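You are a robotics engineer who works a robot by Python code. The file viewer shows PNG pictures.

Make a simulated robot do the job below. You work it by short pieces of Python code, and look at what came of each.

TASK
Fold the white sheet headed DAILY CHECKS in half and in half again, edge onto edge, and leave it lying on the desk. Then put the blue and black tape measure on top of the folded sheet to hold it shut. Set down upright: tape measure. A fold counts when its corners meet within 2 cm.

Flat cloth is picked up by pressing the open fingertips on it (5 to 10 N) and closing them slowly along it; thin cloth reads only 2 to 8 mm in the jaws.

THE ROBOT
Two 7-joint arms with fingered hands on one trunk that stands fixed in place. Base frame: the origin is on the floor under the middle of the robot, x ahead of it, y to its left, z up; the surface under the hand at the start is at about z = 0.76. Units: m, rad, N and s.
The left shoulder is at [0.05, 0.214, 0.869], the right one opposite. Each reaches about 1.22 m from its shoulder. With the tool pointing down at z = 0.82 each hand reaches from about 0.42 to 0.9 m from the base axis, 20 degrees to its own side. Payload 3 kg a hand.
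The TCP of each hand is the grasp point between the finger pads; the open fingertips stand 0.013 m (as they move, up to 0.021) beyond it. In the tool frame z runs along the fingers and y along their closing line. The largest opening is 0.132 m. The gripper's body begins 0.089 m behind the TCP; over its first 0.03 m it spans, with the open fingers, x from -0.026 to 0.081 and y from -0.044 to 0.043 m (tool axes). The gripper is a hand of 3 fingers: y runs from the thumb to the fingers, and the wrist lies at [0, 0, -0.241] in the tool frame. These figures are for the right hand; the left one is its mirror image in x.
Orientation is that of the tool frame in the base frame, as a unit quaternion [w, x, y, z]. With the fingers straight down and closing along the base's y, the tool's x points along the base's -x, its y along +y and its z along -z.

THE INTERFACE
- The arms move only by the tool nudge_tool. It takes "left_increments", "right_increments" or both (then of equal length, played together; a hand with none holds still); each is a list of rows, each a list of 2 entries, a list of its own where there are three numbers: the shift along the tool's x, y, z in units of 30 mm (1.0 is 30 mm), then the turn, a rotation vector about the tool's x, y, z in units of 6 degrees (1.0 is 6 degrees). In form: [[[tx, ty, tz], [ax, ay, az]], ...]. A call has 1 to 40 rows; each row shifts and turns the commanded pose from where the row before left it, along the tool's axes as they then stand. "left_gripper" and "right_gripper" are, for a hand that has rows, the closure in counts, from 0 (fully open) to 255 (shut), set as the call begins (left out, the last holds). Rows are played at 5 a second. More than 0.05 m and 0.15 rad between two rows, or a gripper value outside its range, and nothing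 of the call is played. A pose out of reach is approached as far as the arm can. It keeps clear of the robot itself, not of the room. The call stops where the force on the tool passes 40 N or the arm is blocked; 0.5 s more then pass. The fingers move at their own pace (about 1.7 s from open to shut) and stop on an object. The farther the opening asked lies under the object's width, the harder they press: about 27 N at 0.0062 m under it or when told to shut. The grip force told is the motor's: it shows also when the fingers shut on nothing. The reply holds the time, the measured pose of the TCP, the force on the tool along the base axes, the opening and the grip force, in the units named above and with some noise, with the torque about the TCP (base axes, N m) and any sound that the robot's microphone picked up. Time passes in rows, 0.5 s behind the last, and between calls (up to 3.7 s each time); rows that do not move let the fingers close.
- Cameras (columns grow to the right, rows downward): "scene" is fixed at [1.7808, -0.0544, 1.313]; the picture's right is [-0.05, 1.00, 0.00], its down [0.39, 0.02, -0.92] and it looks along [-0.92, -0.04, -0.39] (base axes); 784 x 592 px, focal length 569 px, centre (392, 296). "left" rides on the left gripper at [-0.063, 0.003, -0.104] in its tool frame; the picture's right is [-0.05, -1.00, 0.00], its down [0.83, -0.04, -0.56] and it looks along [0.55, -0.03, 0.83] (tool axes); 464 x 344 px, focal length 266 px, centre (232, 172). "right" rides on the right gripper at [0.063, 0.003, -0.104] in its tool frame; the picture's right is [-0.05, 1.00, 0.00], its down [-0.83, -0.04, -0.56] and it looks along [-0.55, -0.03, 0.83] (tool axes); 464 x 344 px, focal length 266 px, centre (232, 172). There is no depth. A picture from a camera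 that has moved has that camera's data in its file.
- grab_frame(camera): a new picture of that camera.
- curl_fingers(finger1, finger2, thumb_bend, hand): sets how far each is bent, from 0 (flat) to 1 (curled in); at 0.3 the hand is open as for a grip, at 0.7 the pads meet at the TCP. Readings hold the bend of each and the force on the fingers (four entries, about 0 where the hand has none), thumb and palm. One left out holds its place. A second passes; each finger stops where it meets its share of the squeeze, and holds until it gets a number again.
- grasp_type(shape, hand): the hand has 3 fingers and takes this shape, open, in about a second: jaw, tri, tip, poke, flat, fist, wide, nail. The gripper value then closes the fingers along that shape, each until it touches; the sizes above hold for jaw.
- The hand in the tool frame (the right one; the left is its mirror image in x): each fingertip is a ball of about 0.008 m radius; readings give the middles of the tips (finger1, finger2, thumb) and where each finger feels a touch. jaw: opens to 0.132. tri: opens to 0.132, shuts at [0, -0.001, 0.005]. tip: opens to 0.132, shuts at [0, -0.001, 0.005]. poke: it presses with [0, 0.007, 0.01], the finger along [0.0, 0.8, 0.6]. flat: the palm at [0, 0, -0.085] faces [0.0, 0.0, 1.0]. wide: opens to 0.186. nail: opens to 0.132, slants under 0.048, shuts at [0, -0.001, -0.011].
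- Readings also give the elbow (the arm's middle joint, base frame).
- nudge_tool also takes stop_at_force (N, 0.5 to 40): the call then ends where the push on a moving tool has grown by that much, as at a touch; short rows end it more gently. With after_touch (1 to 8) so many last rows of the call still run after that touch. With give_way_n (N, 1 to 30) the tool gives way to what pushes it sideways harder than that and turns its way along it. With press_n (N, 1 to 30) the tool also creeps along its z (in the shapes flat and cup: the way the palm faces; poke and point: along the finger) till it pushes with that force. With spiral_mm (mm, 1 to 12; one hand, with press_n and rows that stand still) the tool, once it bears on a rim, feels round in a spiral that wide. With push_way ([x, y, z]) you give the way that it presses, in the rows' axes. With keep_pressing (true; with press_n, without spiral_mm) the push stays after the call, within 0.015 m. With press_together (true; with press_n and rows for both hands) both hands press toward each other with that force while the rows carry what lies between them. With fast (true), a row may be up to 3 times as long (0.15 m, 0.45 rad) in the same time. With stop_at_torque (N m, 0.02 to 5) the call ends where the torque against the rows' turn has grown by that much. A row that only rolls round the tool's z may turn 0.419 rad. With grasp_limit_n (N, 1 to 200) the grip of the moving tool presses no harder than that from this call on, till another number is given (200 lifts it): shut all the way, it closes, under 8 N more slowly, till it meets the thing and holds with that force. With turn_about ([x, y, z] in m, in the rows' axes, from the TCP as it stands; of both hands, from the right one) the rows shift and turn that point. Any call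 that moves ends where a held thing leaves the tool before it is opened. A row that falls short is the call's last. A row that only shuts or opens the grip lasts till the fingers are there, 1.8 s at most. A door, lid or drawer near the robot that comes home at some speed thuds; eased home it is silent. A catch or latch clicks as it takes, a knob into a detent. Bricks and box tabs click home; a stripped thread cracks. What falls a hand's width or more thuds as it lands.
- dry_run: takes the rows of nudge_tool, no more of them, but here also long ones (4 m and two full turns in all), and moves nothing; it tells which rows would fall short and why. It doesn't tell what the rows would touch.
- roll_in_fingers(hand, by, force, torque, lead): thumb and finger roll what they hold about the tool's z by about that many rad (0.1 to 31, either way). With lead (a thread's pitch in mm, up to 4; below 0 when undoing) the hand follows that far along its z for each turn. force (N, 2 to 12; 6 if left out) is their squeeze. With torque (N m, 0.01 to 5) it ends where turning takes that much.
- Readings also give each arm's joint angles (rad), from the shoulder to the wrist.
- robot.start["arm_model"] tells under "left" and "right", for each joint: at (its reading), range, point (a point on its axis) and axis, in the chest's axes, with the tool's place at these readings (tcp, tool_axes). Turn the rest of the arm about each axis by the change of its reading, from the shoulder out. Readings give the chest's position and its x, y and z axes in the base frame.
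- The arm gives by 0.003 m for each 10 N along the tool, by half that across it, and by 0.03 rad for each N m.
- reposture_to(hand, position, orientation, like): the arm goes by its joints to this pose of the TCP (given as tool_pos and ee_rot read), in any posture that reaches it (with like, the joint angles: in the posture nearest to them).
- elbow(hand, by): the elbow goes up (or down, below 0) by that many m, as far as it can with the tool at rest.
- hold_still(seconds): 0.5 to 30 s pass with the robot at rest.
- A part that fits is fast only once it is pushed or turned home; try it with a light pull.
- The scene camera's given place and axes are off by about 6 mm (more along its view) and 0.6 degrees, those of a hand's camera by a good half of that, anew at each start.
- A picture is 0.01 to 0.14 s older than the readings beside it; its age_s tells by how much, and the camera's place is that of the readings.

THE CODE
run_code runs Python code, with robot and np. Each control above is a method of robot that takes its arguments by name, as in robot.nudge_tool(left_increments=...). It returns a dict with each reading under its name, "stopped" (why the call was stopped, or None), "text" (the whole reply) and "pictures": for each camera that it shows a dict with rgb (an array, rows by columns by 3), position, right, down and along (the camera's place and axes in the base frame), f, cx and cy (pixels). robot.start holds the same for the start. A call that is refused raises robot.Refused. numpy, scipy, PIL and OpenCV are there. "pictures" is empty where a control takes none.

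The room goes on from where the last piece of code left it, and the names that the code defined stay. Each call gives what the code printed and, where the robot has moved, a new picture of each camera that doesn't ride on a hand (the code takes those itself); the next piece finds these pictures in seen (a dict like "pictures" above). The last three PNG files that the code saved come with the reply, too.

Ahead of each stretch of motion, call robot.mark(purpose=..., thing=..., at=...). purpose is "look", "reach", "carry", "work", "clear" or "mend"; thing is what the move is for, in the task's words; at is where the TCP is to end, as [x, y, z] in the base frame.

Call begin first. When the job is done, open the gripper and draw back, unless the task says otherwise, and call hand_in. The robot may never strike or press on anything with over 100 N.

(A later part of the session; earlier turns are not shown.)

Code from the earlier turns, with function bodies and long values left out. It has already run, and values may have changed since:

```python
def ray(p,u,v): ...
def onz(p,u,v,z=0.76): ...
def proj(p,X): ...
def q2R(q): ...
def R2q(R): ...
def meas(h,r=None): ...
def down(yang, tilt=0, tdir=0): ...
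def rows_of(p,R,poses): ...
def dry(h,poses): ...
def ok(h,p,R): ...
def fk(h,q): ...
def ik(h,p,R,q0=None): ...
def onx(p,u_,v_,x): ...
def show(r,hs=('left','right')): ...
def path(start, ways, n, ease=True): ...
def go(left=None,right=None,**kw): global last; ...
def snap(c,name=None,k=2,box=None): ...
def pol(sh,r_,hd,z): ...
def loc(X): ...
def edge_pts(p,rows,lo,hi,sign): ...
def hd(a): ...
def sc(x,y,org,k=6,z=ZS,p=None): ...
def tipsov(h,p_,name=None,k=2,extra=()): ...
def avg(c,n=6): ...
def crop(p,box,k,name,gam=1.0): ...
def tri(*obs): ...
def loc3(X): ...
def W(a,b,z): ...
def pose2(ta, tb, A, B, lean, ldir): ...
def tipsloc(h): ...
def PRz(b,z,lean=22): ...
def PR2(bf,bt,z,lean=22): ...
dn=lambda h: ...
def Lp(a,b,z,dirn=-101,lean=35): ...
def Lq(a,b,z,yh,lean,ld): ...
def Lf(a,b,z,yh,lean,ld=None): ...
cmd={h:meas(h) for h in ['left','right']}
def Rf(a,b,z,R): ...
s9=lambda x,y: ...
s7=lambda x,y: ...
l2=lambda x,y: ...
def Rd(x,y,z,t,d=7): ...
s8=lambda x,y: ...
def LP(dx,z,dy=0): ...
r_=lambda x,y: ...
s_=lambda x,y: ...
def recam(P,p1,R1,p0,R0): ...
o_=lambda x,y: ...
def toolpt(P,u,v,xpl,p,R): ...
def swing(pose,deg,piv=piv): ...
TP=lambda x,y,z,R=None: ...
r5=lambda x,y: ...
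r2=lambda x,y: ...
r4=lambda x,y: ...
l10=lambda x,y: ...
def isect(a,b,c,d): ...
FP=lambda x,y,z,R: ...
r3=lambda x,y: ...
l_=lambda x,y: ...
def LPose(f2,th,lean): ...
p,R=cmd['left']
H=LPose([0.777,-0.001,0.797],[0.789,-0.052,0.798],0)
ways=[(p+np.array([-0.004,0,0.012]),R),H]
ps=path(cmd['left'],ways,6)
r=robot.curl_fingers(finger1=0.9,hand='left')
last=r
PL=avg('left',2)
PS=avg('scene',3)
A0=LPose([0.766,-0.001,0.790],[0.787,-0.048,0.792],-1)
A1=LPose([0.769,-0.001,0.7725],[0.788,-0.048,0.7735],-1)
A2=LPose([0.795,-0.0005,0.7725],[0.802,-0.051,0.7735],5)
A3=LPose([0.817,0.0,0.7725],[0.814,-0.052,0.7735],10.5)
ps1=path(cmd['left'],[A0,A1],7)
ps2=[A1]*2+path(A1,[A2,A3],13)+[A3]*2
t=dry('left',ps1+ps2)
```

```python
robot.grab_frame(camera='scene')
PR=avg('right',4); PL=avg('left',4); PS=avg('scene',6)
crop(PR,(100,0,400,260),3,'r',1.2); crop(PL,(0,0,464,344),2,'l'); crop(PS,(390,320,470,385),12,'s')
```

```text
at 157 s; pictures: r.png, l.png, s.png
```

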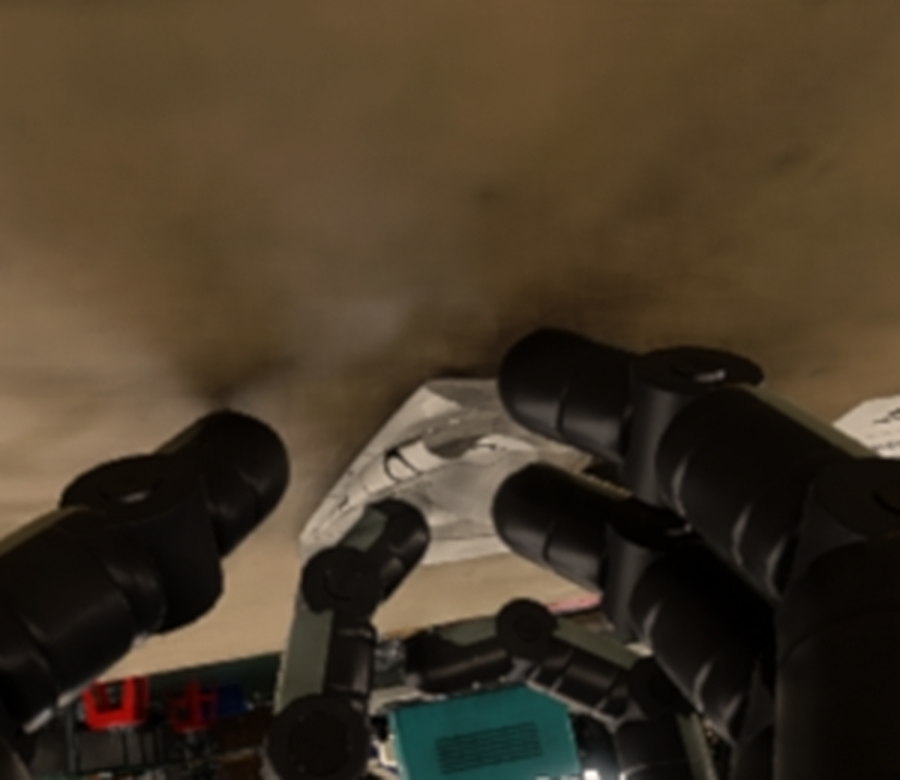

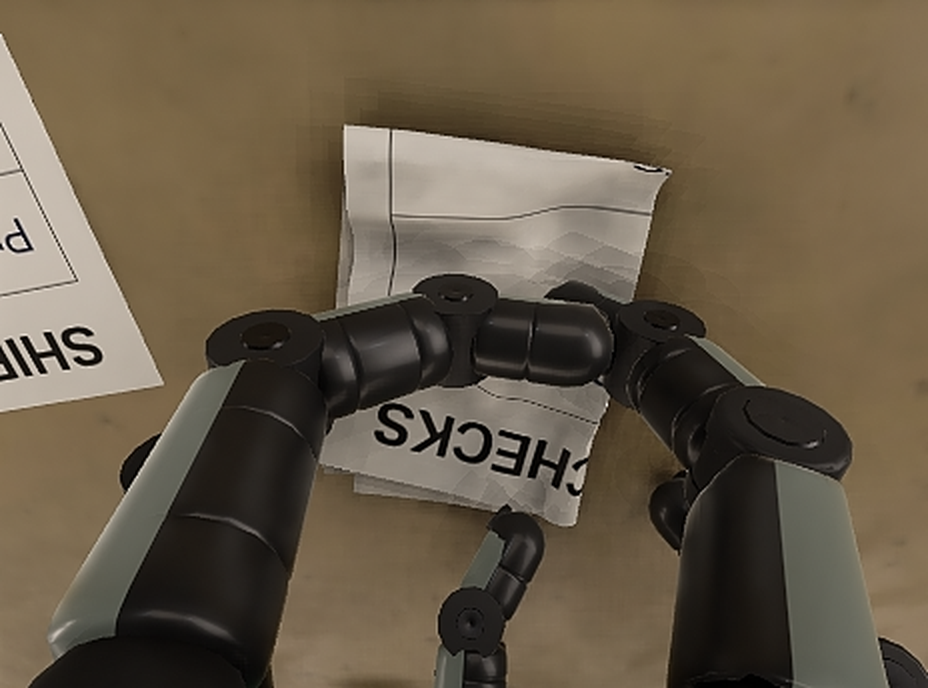

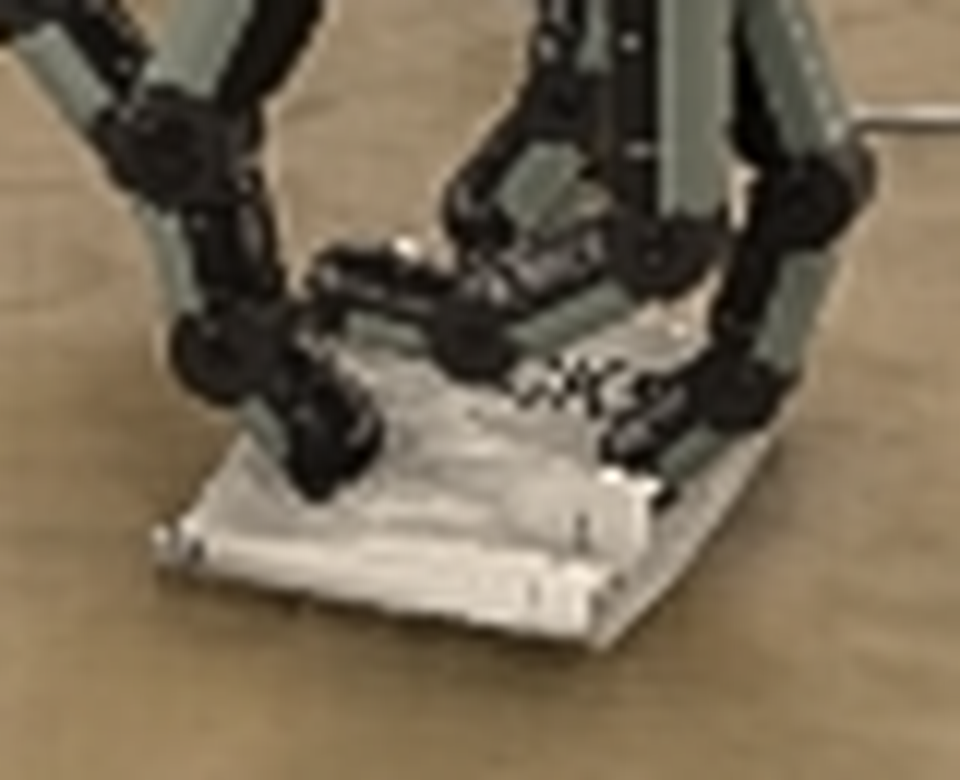

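```python
l2=lambda x,y:(PL,x/2,y/2); s12=lambda x,y:(PS,390+x/12,320+y/12)
for nm,xy in dict(outer=(322,467),second=(355,491),hc=(570,526),hinge_open=(344,125),hinge_cr=(670,171),edge=(337,290)).items():
    print(nm,[onz(*l2(*xy),z).round(4)[:2].tolist() for z in (0.762,0.767,0.772)])
print(tri(l2(344,125),s12(605,570)),tri(l2(670,171),s12(155,540)))
crop(PL,(150,190,300,275),7,'l',1.5); crop(PL,(160,50,345,170),5,'l2',1.3)
print(last['left_fingertips'],last['left_joint angles'],last['right_joint angles'])
```

```text
outer [[0.7799, 0.0254], [0.7831, 0.0228], [0.7863, 0.0202]]
second [[0.7695, 0.0186], [0.7732, 0.0162], [0.7768, 0.0139]]
hc [[0.7435, -0.042], [0.7481, -0.042], [0.7528, -0.042]]
hinge_open [[0.8668, -0.0105], [0.8666, -0.0117], [0.8665, -0.0129]]
hinge_cr [[0.8406, -0.0797], [0.8415, -0.0782], [0.8423, -0.0767]]
edge [[0.8306, 0.0035], [0.8318, 0.0017], [0.833, -0.0]]
(array([ 0.866 , -0.0121,  0.7783]), [array([-5.7,  2. ]), array([-1.3,  0.3])]) (array([ 0.8414, -0.0788,  0.7677]), [array([ 2. , -0.1]), array([0.4, 0.1])])
[[-0.0117, -0.0183, -0.0252], [0.0119, 0.0237, 0.0052], [-0.0006, -0.0247, 0.0041]] [0.014, 0.429, -0.236, 0.106, 0.058, 0.41, 1.721] [-0.127, 0.255, -0.25, 0.487, -0.119, -0.105, -0.75]
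at 157 s; pictures: l.png, l2.png
```

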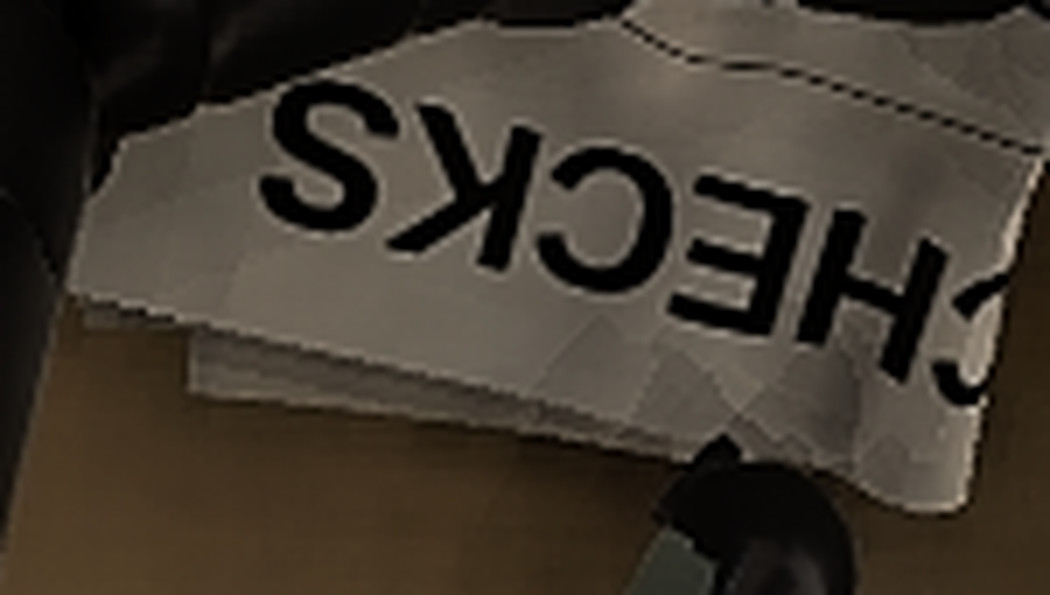

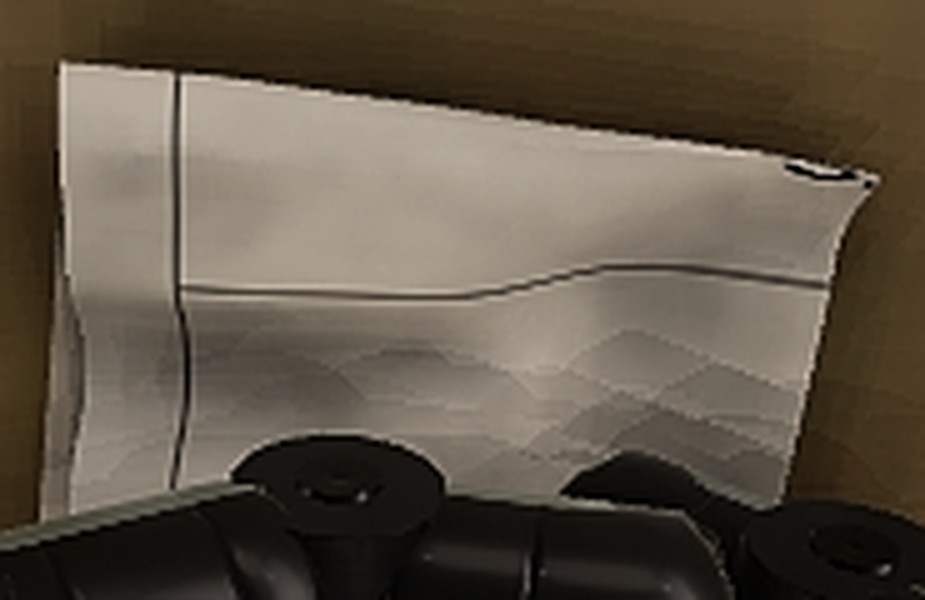

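```python
p,R=meas('right'); cmd['right']=(p-np.array([0,0,0.005]),R)
Rp=down(5,44,5); TH=np.array([0,-0.0152,0.0042])
HR=TP(0.712,-0.010,0.800,Rp)
ways=[(p+np.array([-0.008,0,0.014]),R),(np.array([0.722,-0.03,0.812]),down(45,43,6)),HR]
psR=path(cmd['right'],ways,15)
t=dry('right',psR); print(t[:400])
LT=np.array(last['left_fingertips']); cmd['left']=meas('left')
B1=LPose([0.794,-0.003,0.7689],[0.802,-0.0515,0.7702],5); B2=LPose([0.770,-0.003,0.7689],[0.787,-0.0485,0.7702],-1)
psL=path(cmd['left'],[B1,B2],10)+[B2]
if 'short' not in t:
    robot.mark(purpose='mend',thing='white sheet headed DAILY CHECKS',at=HR[0].round(4).tolist())
    go(right=psR,right_gripper=232); show(last,['left'])
    if not last['stopped']:
        t=dry('left',psL); print(t[:300])
        if 'short' not in t:
            robot.mark(purpose='mend',thing='white sheet headed DAILY CHECKS',at=B2[0].round(4).tolist())
            go(left=psL,press_n=6,push_way=dn('left'),keep_pressing=True); show(last,['right'])
    robot.grab_frame(camera='scene')
    PR=avg('right',4); PL=avg('left',4); PS=avg('scene',4)
    crop(PR,(0,0,464,344),2,'r',1.1); crop(PL,(0,0,464,344),2,'l'); crop(PS,(390,310,470,375),12,'s')
```

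```text
every row is in reach
right fingertips at the last pose, as now bent (base frame): [[0.739, 0.005, 0.821], [0.74, -0.019, 0.821], [0.704, -0.01, 0.788]]
t 160.5 stopped None
right pos [0.7185, -0.0102, 0.8138] F [0.4, -0.8, -0.2] T [-0.02, 0.01, 0.01] w 0.0116 g 0.0 ff [0.0, 0.0, 0.0, 0.0, 0.1, 0.1]
  tips [[0.7312, 0.0029, 0.8196], [0.7329, -0.0214, 0.8195], [0.7106, -0.0116, 0.8005]] bend [0.67, 0.66, 0.67]
t 160.5 stopped None
left pos [0.8212, -0.0285, 0.7751] F [-1.5, -1.0, 6.4] T [-0.05, 0.05, 0.0] w 0.017 g 0.6 ff [0.0, 0.0, 0.1, 0.0, 0.3, 0.0]
  tips [[0.8226, -0.0491, 0.8012], [0.8175, -0.0025, 0.7689], [0.8144, -0.054, 0.7705]] bend [0.9, 0.6, 0.39]
every row is in reach
left fingertips at the last pose, as now bent (base frame): [[0.798, -0.04, 0.797], [0.769, -0.001, 0.767], [0.786, -0.049, 0.768]]
t 162.9 stopped None
left pos [0.7849, -0.0225, 0.7754] F [1.1, 0.3, 3.9] T [-0.07, -0.01, -0.01] w 0.0173 g 0.0 ff [0.0, 0.0, 0.0, 0.0, 0.1, 0.0]
  tips [[0.7985, -0.0396, 0.8005], [0.7701, 0.0013, 0.7706], [0.7874, -0.0489, 0.7719]] bend [0.9, 0.6, 0.39]
t 162.9 stopped None
right pos [0.7183, -0.0102, 0.8136] F [-0.2, 0.4, 0.4] T [0.02, 0.02, 0.02] w 0.0116 g 0.1 ff [0.0, 0.0, 0.0, 0.0, 0.0, 0.1]
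  tips [[0.731, 0.0029, 0.8194], [0.7327, -0.0214, 0.8193], [0.7104, -0.0116, 0.8003]] bend [0.67, 0.66, 0.67]
at 163 s; pictures: scene, r.png, l.png, s.png
```

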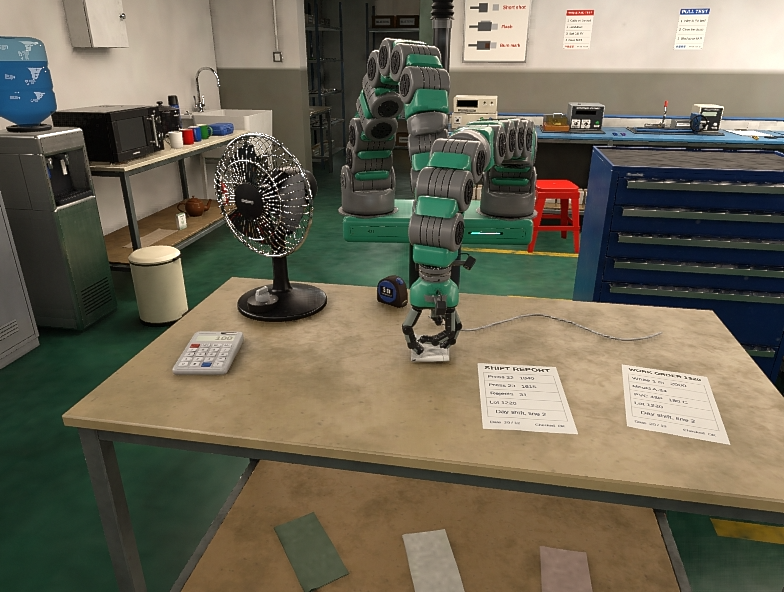

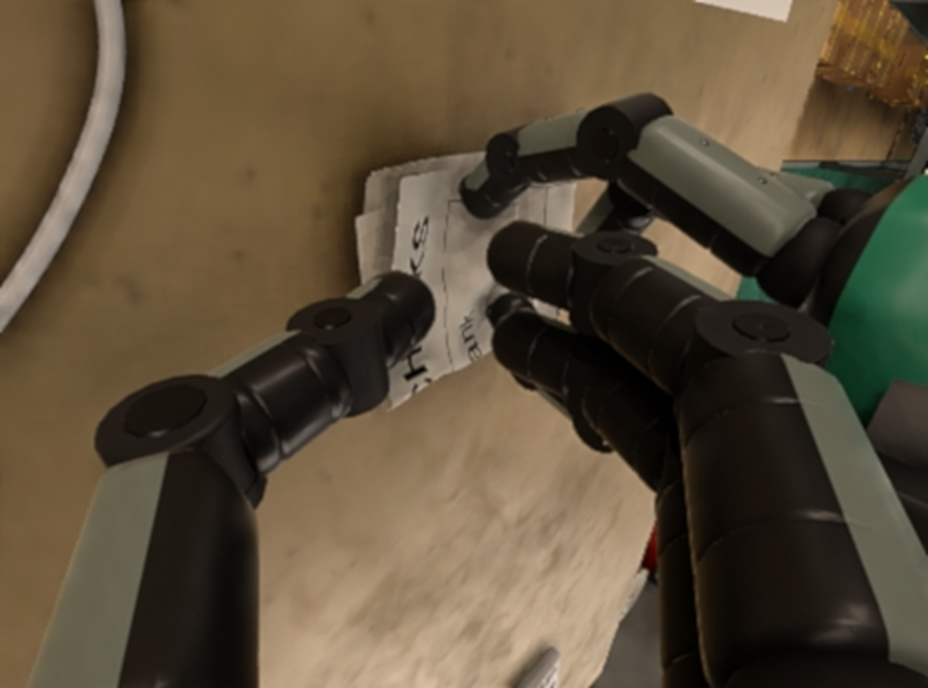

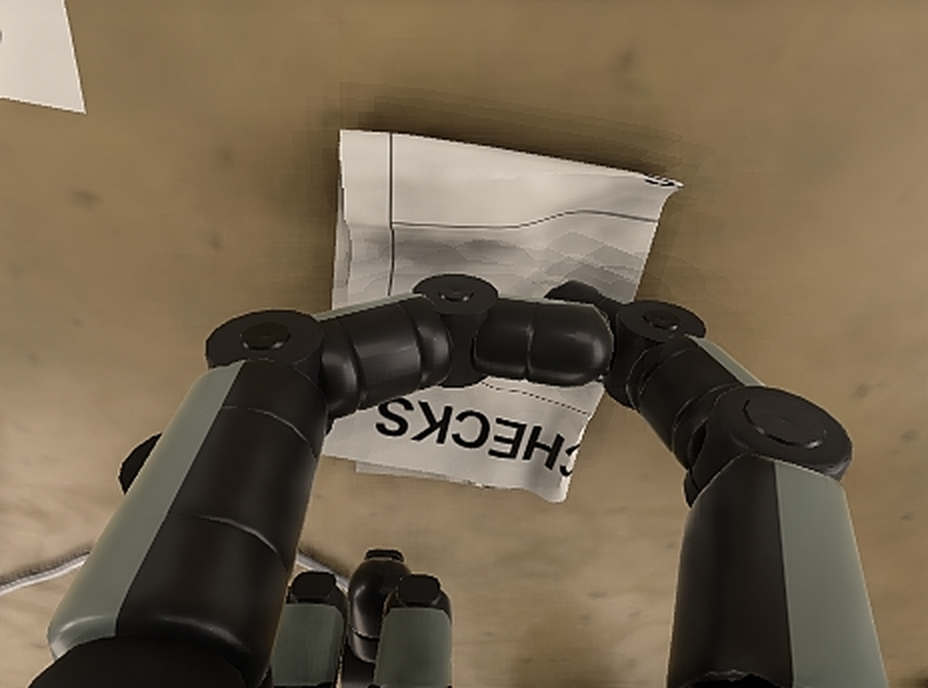

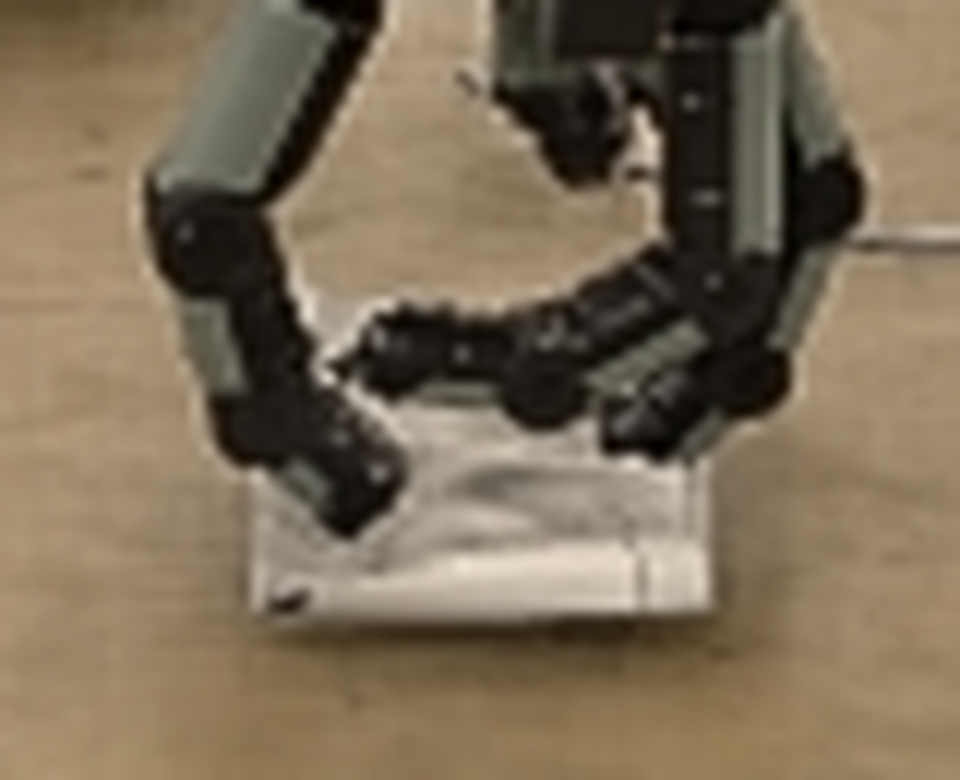

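```python
crop(PR,(165,65,265,215),7,'r',1.3)
l2=lambda x,y:(PL,x/2,y/2); r2=lambda x,y:(PR,x/2,y/2); s12=lambda x,y:(PS,390+x/12,310+y/12)
print('inner',tri(r2(356,215),l2(357,471)))
print('outer',[onz(*r2(401,177),z).round(4) for z in (0.762,0.767)],onz(*l2(324,455),0.765).round(4))
print('foot',[onz(*r2(370,171),z).round(4) for z in (0.762,0.767)])
print('hc',tri(r2(390,408),l2(562,501)))
print('hinge open',tri(l2(340,130),s12(710,560)),'cr',tri(l2(682,185),s12(250,600)))
```

```text
inner (array([0.7225, 0.002 , 0.7655]), [array([-0.1,  3.3]), array([-2.7, -1.2])])
outer [array([0.7415, 0.0106, 0.762 ]), array([0.7376, 0.0121, 0.767 ])] [0.7266 0.0104 0.765 ]
foot [array([0.7307, 0.0138, 0.762 ]), array([0.7273, 0.0152, 0.767 ])]
hc (array([ 0.7257, -0.0612,  0.772 ]), [array([0.2, 1. ]), array([-0.9, -0.8])])
hinge open (array([0.8233, 0.0067, 0.778 ]), [array([-4.2, -0.3]), array([-0.8,  0.1])]) cr (array([ 0.8202, -0.0644,  0.7669]), [array([1.2, 0.7]), array([0.2, 0.1])])
at 163 s; pictures: r.png
```

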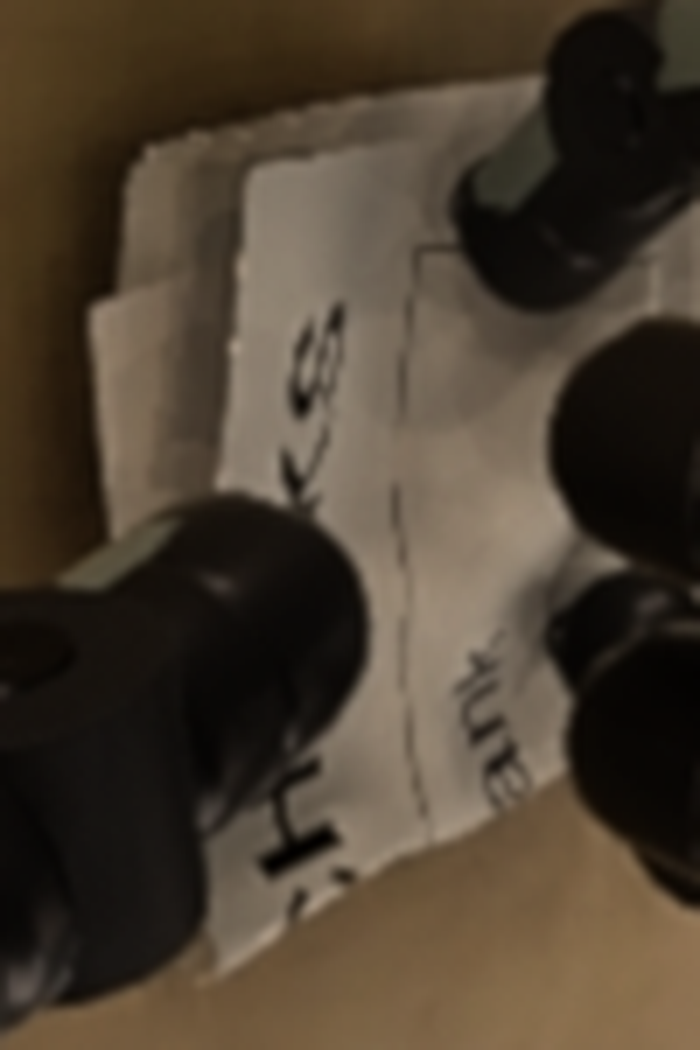

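```python
TH=np.array(last['right_fingertips'][2]); Rq=down(-10,45,5)
ways=[TP(0.714,-0.012,0.788,down(-2,45,5)),TP(0.733,-0.012,0.780,Rq),TP(0.739,-0.011,0.7725,Rq)]
psR=path(cmd['right'],ways,8)
t=dry('right',psR); print(t[:400])
if 'short' not in t:
    robot.mark(purpose='work',thing='white sheet headed DAILY CHECKS',at=ways[-1][0].round(4).tolist())
    go(right=psR); show(last,['left'])
    if not last['stopped']:
        go(right=[cmd['right']]*5,press_n=16,push_way=dn('right'),keep_pressing=True); show(last,['left']); print(last.get('right_touch'))
    robot.grab_frame(camera='scene')
    PR=avg('right',4); PL=avg('left',4); PS=avg('scene',4)
    crop(PR,(100,40,330,260),4,'r',1.1); crop(PL,(0,0,464,344),2,'l')
```

```text
every row is in reach
right fingertips at the last pose, as now bent (base frame): [[0.762, -0.003, 0.794], [0.76, -0.026, 0.79], [0.74, -0.009, 0.773]]
t 165.0 stopped None
right pos [0.7462, -0.0135, 0.7855] F [0.1, 0.3, 0.9] T [0.0, 0.01, 0.06] w 0.0116 g 0.0 ff [0.0, 0.2, 0.0, 0.0, 0.0, 0.0]
  tips [[0.7609, -0.0042, 0.7936], [0.7582, -0.028, 0.7889], [0.7385, -0.0109, 0.7722]] bend [0.67, 0.66, 0.67]
t 165.0 stopped None
left pos [0.785, -0.0226, 0.7752] F [1.1, 0.2, 5.2] T [-0.03, 0.02, 0.04] w 0.017 g 0.3 ff [0.0, 0.1, 0.0, 0.0, 0.1, 0.0]
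  tips [[0.7986, -0.0396, 0.8003], [0.7702, 0.0012, 0.7704], [0.7881, -0.047, 0.7713]] bend [0.9, 0.6, 0.39]
t 166.5 stopped None
right pos [0.7443, -0.0125, 0.7768] F [-4.7, 2.8, 15.3] T [0.03, 0.18, -0.04] w 0.0116 g 0.1 ff [0.0, 0.0, 0.0, 0.0, 0.1, 0.1]
  tips [[0.759, -0.0032, 0.7849], [0.7563, -0.027, 0.7802], [0.7392, -0.0106, 0.7685]] bend [0.67, 0.66, 0.67]
t 166.5 stopped None
left pos [0.7852, -0.0226, 0.7753] F [2.5, -0.4, 5.2] T [-0.04, -0.01, 0.05] w 0.0173 g 0.1 ff [0.1, 0.0, 0.0, 0.1, 0.1, 0.0]
  tips [[0.7988, -0.0396, 0.8005], [0.7703, 0.0011, 0.7704], [0.7874, -0.0482, 0.7716]] bend [0.9, 0.6, 0.39]
None
at 166 s; pictures: scene, r.png, l.png
```

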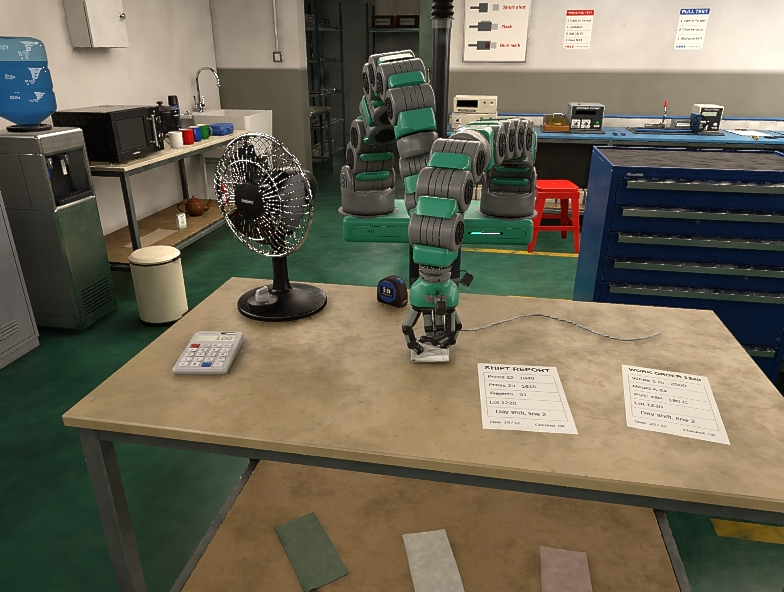

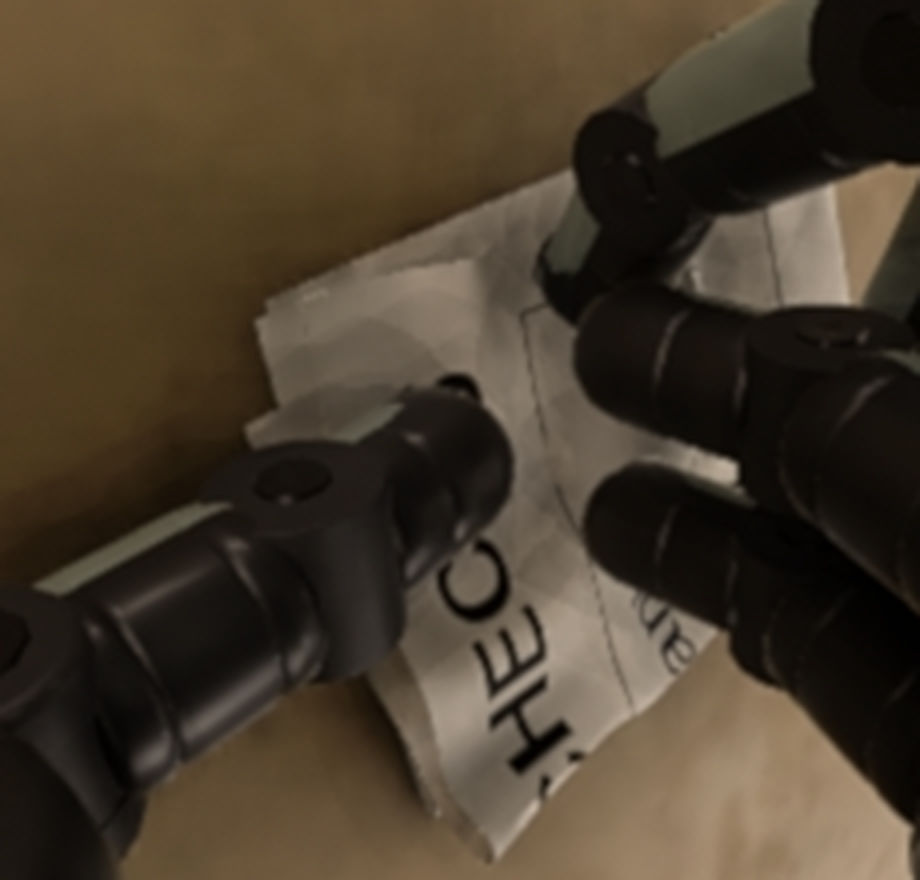

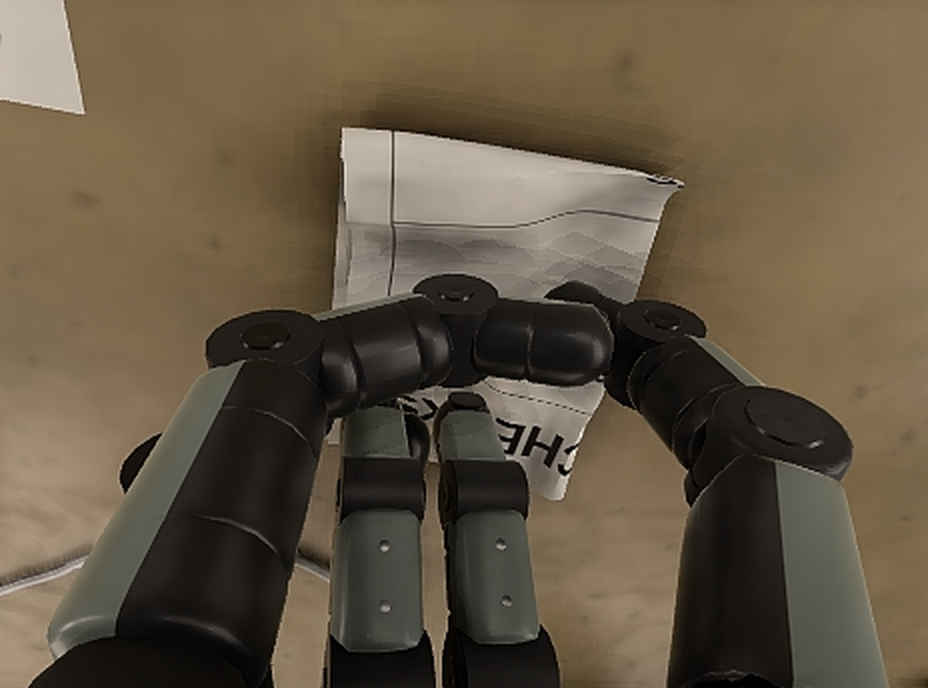

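```python
r4=lambda x,y:(PR,100+x/4,40+y/4)
print([onz(*r4(*xy),0.762).round(4).tolist() for xy in ((265,302),(256,322),(245,430))])
LT=np.array(last['left_fingertips']); cmd['left']=meas('left')
C0=LPose([0.773,0.001,0.7695],[0.789,-0.0475,0.7735],0)
C1=LPose([0.797,0.0,0.7695],[0.803,-0.050,0.7740],5.5); C2=LPose([0.820,-0.001,0.7695],[0.816,-0.051,0.7745],11)
ps=path(cmd['left'],[C0,C1,C2],16)+[C2]
t=dry('left',ps); print(t[:300])
if 'short' not in t:
    robot.mark(purpose='work',thing='white sheet headed DAILY CHECKS',at=C2[0].round(4).tolist())
    go(left=ps,press_n=3.5,push_way=dn('left'),keep_pressing=True); show(last,['right'])
    robot.grab_frame(camera='scene')
    PR=avg('right',4); PL=avg('left',4); PS=avg('scene',4)
    crop(PR,(100,40,330,260),4,'r',1.1); crop(PL,(0,0,464,344),2,'l'); crop(PS,(390,310,470,375),12,'s')
```

```text
[[0.7287, 0.0147, 0.762], [0.7269, 0.0133, 0.762], [0.7212, 0.0034, 0.762]]
every row is in reach
left fingertips at the last pose, as now bent (base frame): [[0.824, -0.046, 0.802], [0.819, -0.001, 0.767], [0.815, -0.053, 0.772]]
t 170.0 stopped None
left pos [0.8219, -0.0282, 0.778] F [-3.6, 0.4, 1.3] T [0.02, 0.05, -0.01] w 0.0179 g 0.0 ff [0.1, 1.2, 0.0, 0.1, 0.0, 0.1]
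  tips [[0.8228, -0.0467, 0.8056], [0.8187, -0.0022, 0.7697], [0.8147, -0.0545, 0.7754]] bend [0.9, 0.6, 0.39]
t 170.0 stopped None
right pos [0.7479, -0.013, 0.7807] F [5.7, 0.3, 16.8] T [0.01, 0.01, -0.02] w 0.0128 g 0.1 ff [0.0, 0.1, 0.0, 0.0, 0.1, 0.0]
  tips [[0.7625, -0.0037, 0.7889], [0.7599, -0.0275, 0.7841], [0.7402, -0.01, 0.7683]] bend [0.67, 0.66, 0.66]
at 170 s; pictures: scene, r.png, l.png, s.png
```

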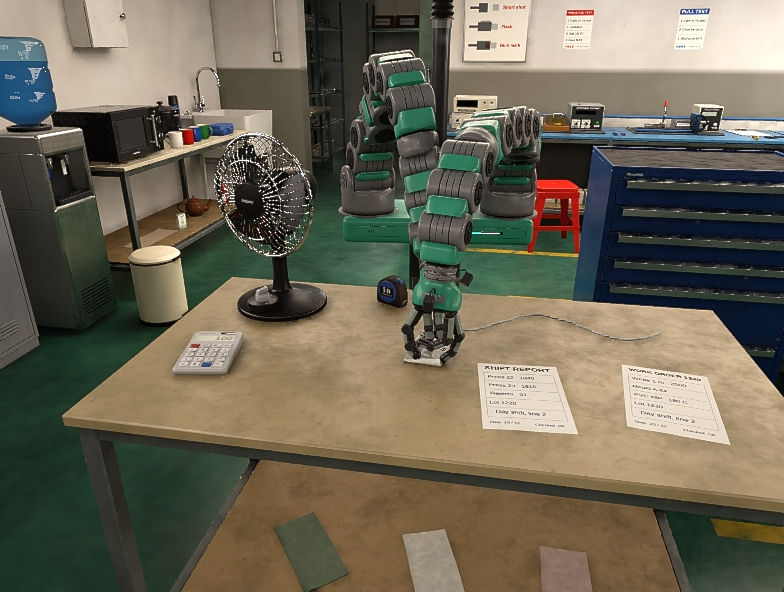

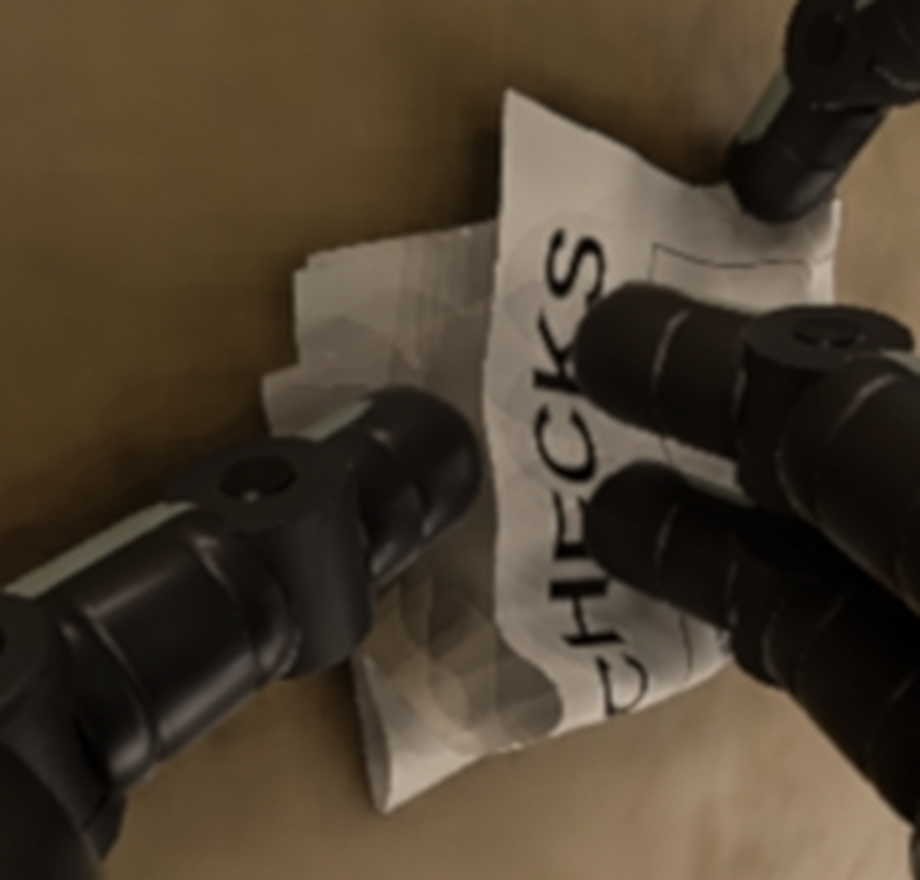

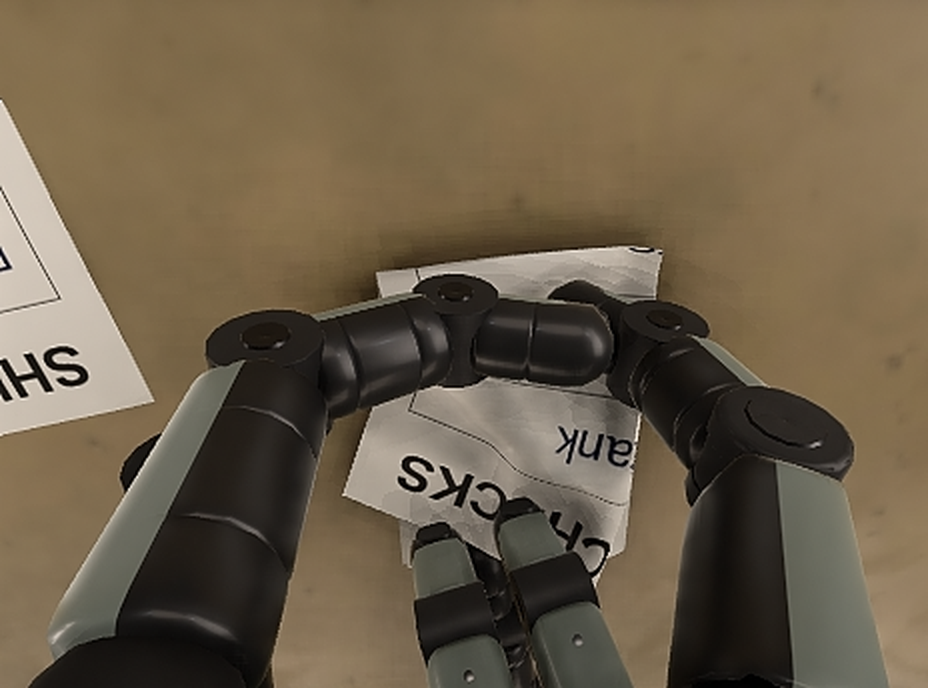

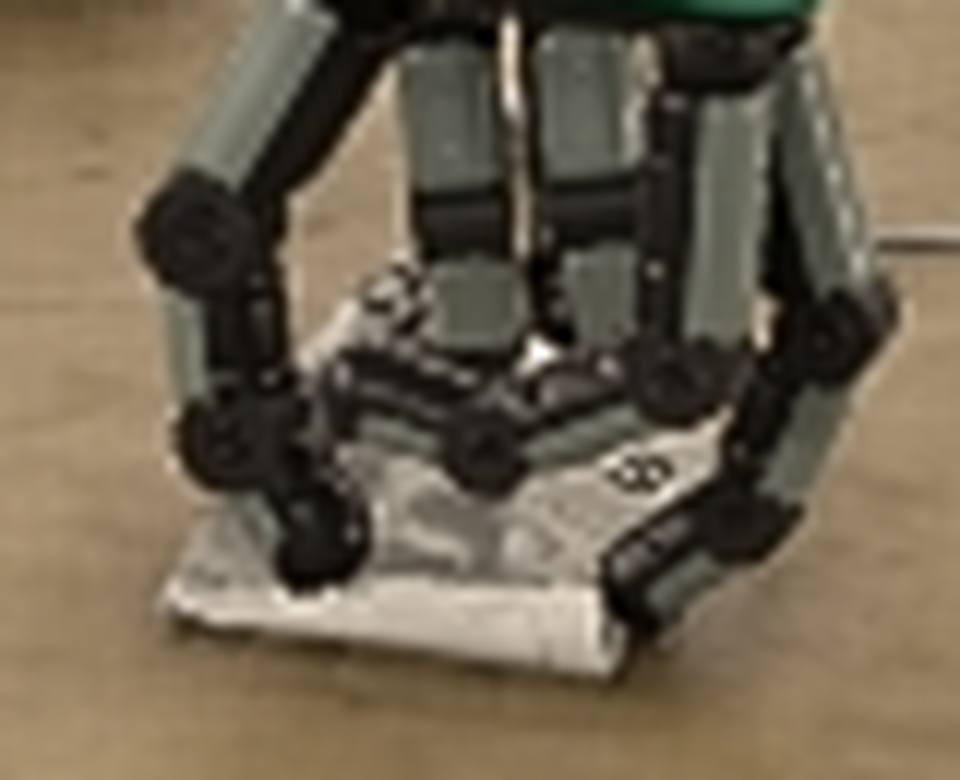

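```python
cmd['left']=meas('left'); p,R=cmd['left']
ways=[(p+np.array([-0.008,0.001,0.003]),R),(p+np.array([-0.014,0.001,0.010]),R),(p+np.array([-0.012,0.0,0.026]),R)]
ps=path(cmd['left'],ways,9)
robot.mark(purpose='mend',thing='white sheet headed DAILY CHECKS',at=ps[-1][0].round(4).tolist())
go(left=ps); show(last,['right'])
robot.grab_frame(camera='scene')
PR=avg('right',4); PL=avg('left',4); PS=avg('scene',4)
crop(PR,(100,40,330,260),4,'r',1.1); crop(PL,(0,0,464,344),2,'l'); crop(PS,(390,310,470,375),12,'s')
```

```text
t 171.5 stopped stopped in row 6 (left hand): the held thing left the tool; the commanded pose is now the measured one
left pos [0.8105, -0.0264, 0.7857] F [0.5, 0.1, 0.6] T [-0.02, 0.01, -0.04] w 0.0178 g 0.0 ff [0.0, 0.0, 0.1, 0.0, 0.1, 0.1]
  tips [[0.8115, -0.045, 0.8133], [0.8078, 0.0005, 0.7777], [0.8032, -0.052, 0.7822]] bend [0.9, 0.6, 0.39]
t 171.5 stopped stopped in row 6 (left hand): the held thing left the tool; the commanded pose is now the measured one
right pos [0.7486, -0.0128, 0.7807] F [3.7, -0.4, 16.0] T [-0.06, 0.02, 0.0] w 0.012 g 0.1 ff [0.0, 0.0, 0.0, 0.0, 0.1, 0.0]
  tips [[0.7632, -0.0035, 0.7889], [0.7606, -0.0273, 0.7841], [0.7408, -0.0098, 0.7683]] bend [0.67, 0.66, 0.66]
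at 172 s; pictures: scene, r.png, l.png, s.png
```

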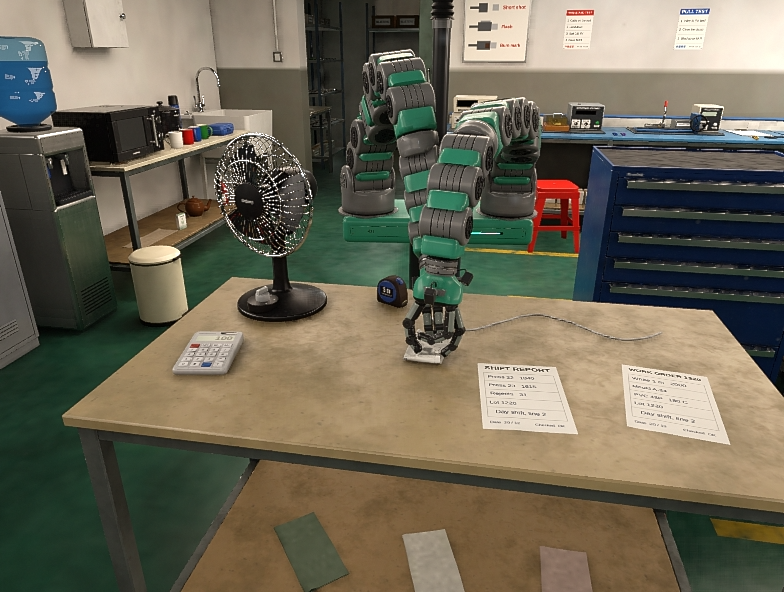

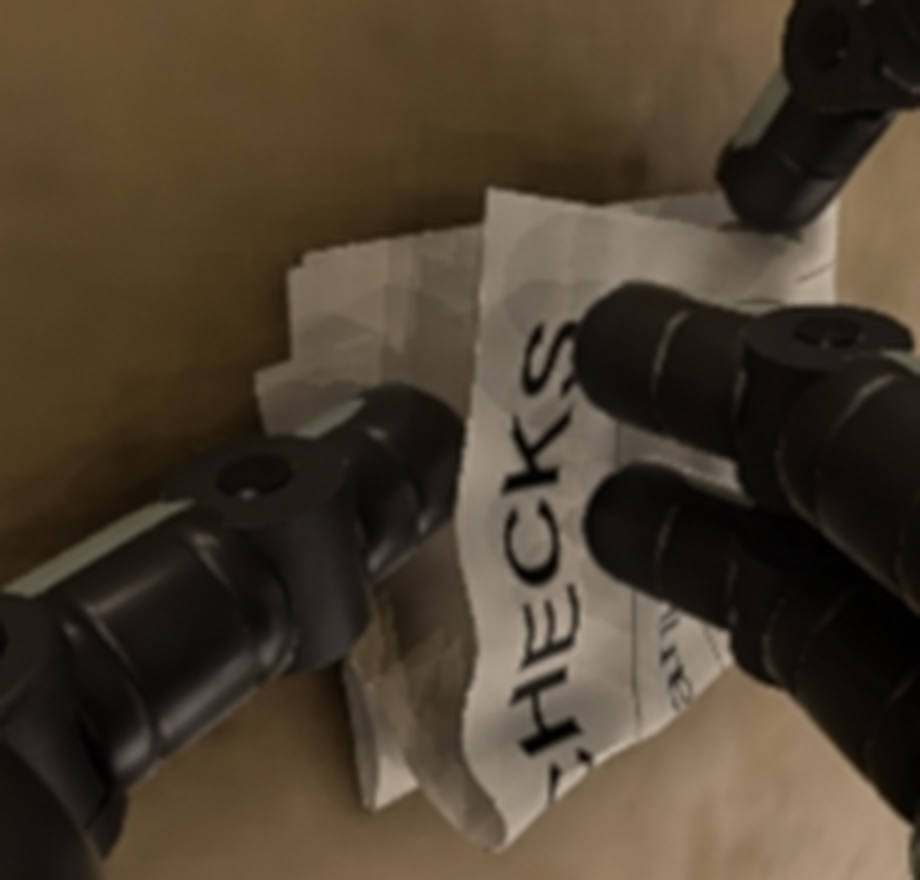

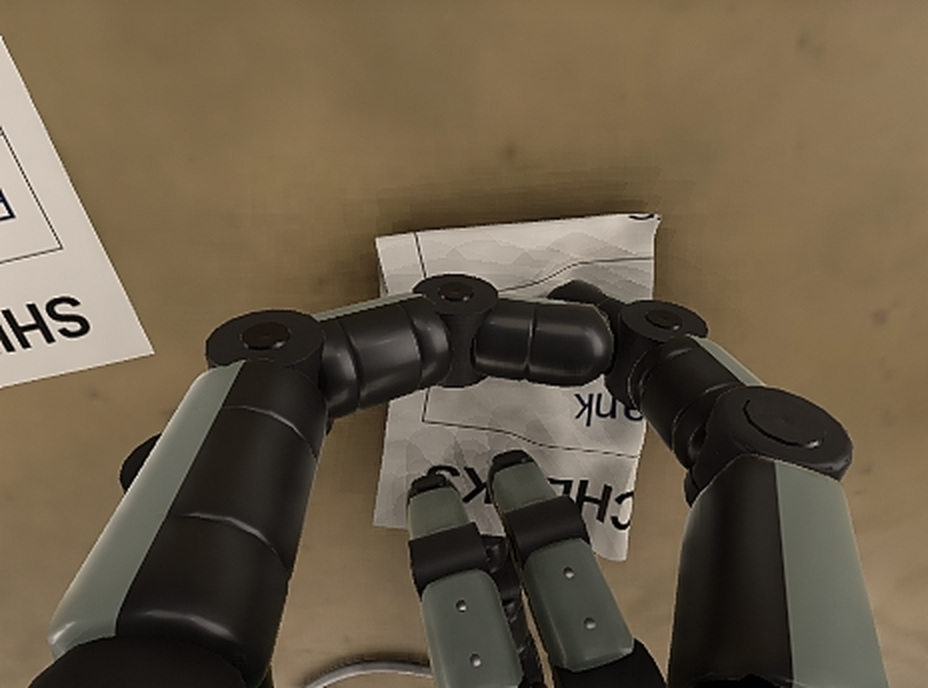

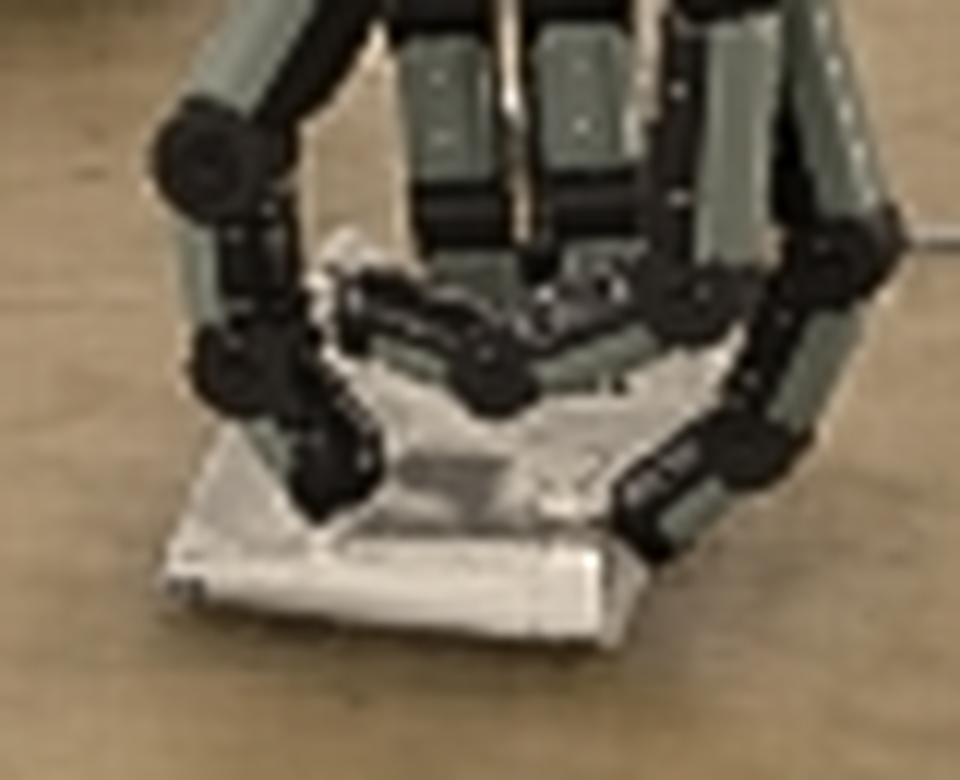

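```python
r4=lambda x,y:(PR,100+x/4,40+y/4); l2=lambda x,y:(PL,x/2,y/2); s12=lambda x,y:(PS,390+x/12,310+y/12)
print('outer',tri(r4(488,187),l2(373,526)))
print('hc',tri(r4(497,850),l2(625,560)))
print('flat',[onz(*r4(*xy),0.762).round(4).tolist() for xy in ((303,252),(288,270),(254,373),(370,807),(715,192))])
print('hinge open',tri(l2(376,238),s12(605,575)),'cr',tri(l2(660,214),s12(165,580)))
print('hinge open bottom',onz(*s12(610,645),0.761),'table corner',tri(r4(618,340),l2(423,420)))
crop(PL,(170,90,345,290),5,'l',1.3); crop(PR,(200,70,325,150),8,'r',1.2)
```

```text
outer (array([0.7552, 0.0162, 0.7787]), [array([-0.3,  5.1]), array([-3.6, -0.1])])
hc (array([ 0.7272, -0.0524,  0.784 ]), [array([0.4, 1.4]), array([-1.1, -0.7])])
flat [[0.742, 0.0158, 0.762], [0.7395, 0.0147, 0.762], [0.7313, 0.0062, 0.762], [0.7234, -0.0532, 0.762], [0.8125, -0.0017, 0.762]]
hinge open (array([ 0.8323, -0.0105,  0.7798]), [array([-3.7,  1.3]), array([-0.9,  0.1])]) cr (array([ 0.8187, -0.0788,  0.7697]), [array([-0.4, -0. ]), array([-0.1, -0.1])])
hinge open bottom [ 0.821  -0.0071  0.761 ] table corner (array([ 0.7785, -0.0086,  0.7701]), [array([ 0.1, -2.5]), array([2.3, 0.4])])
at 172 s; pictures: l.png, r.png
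```

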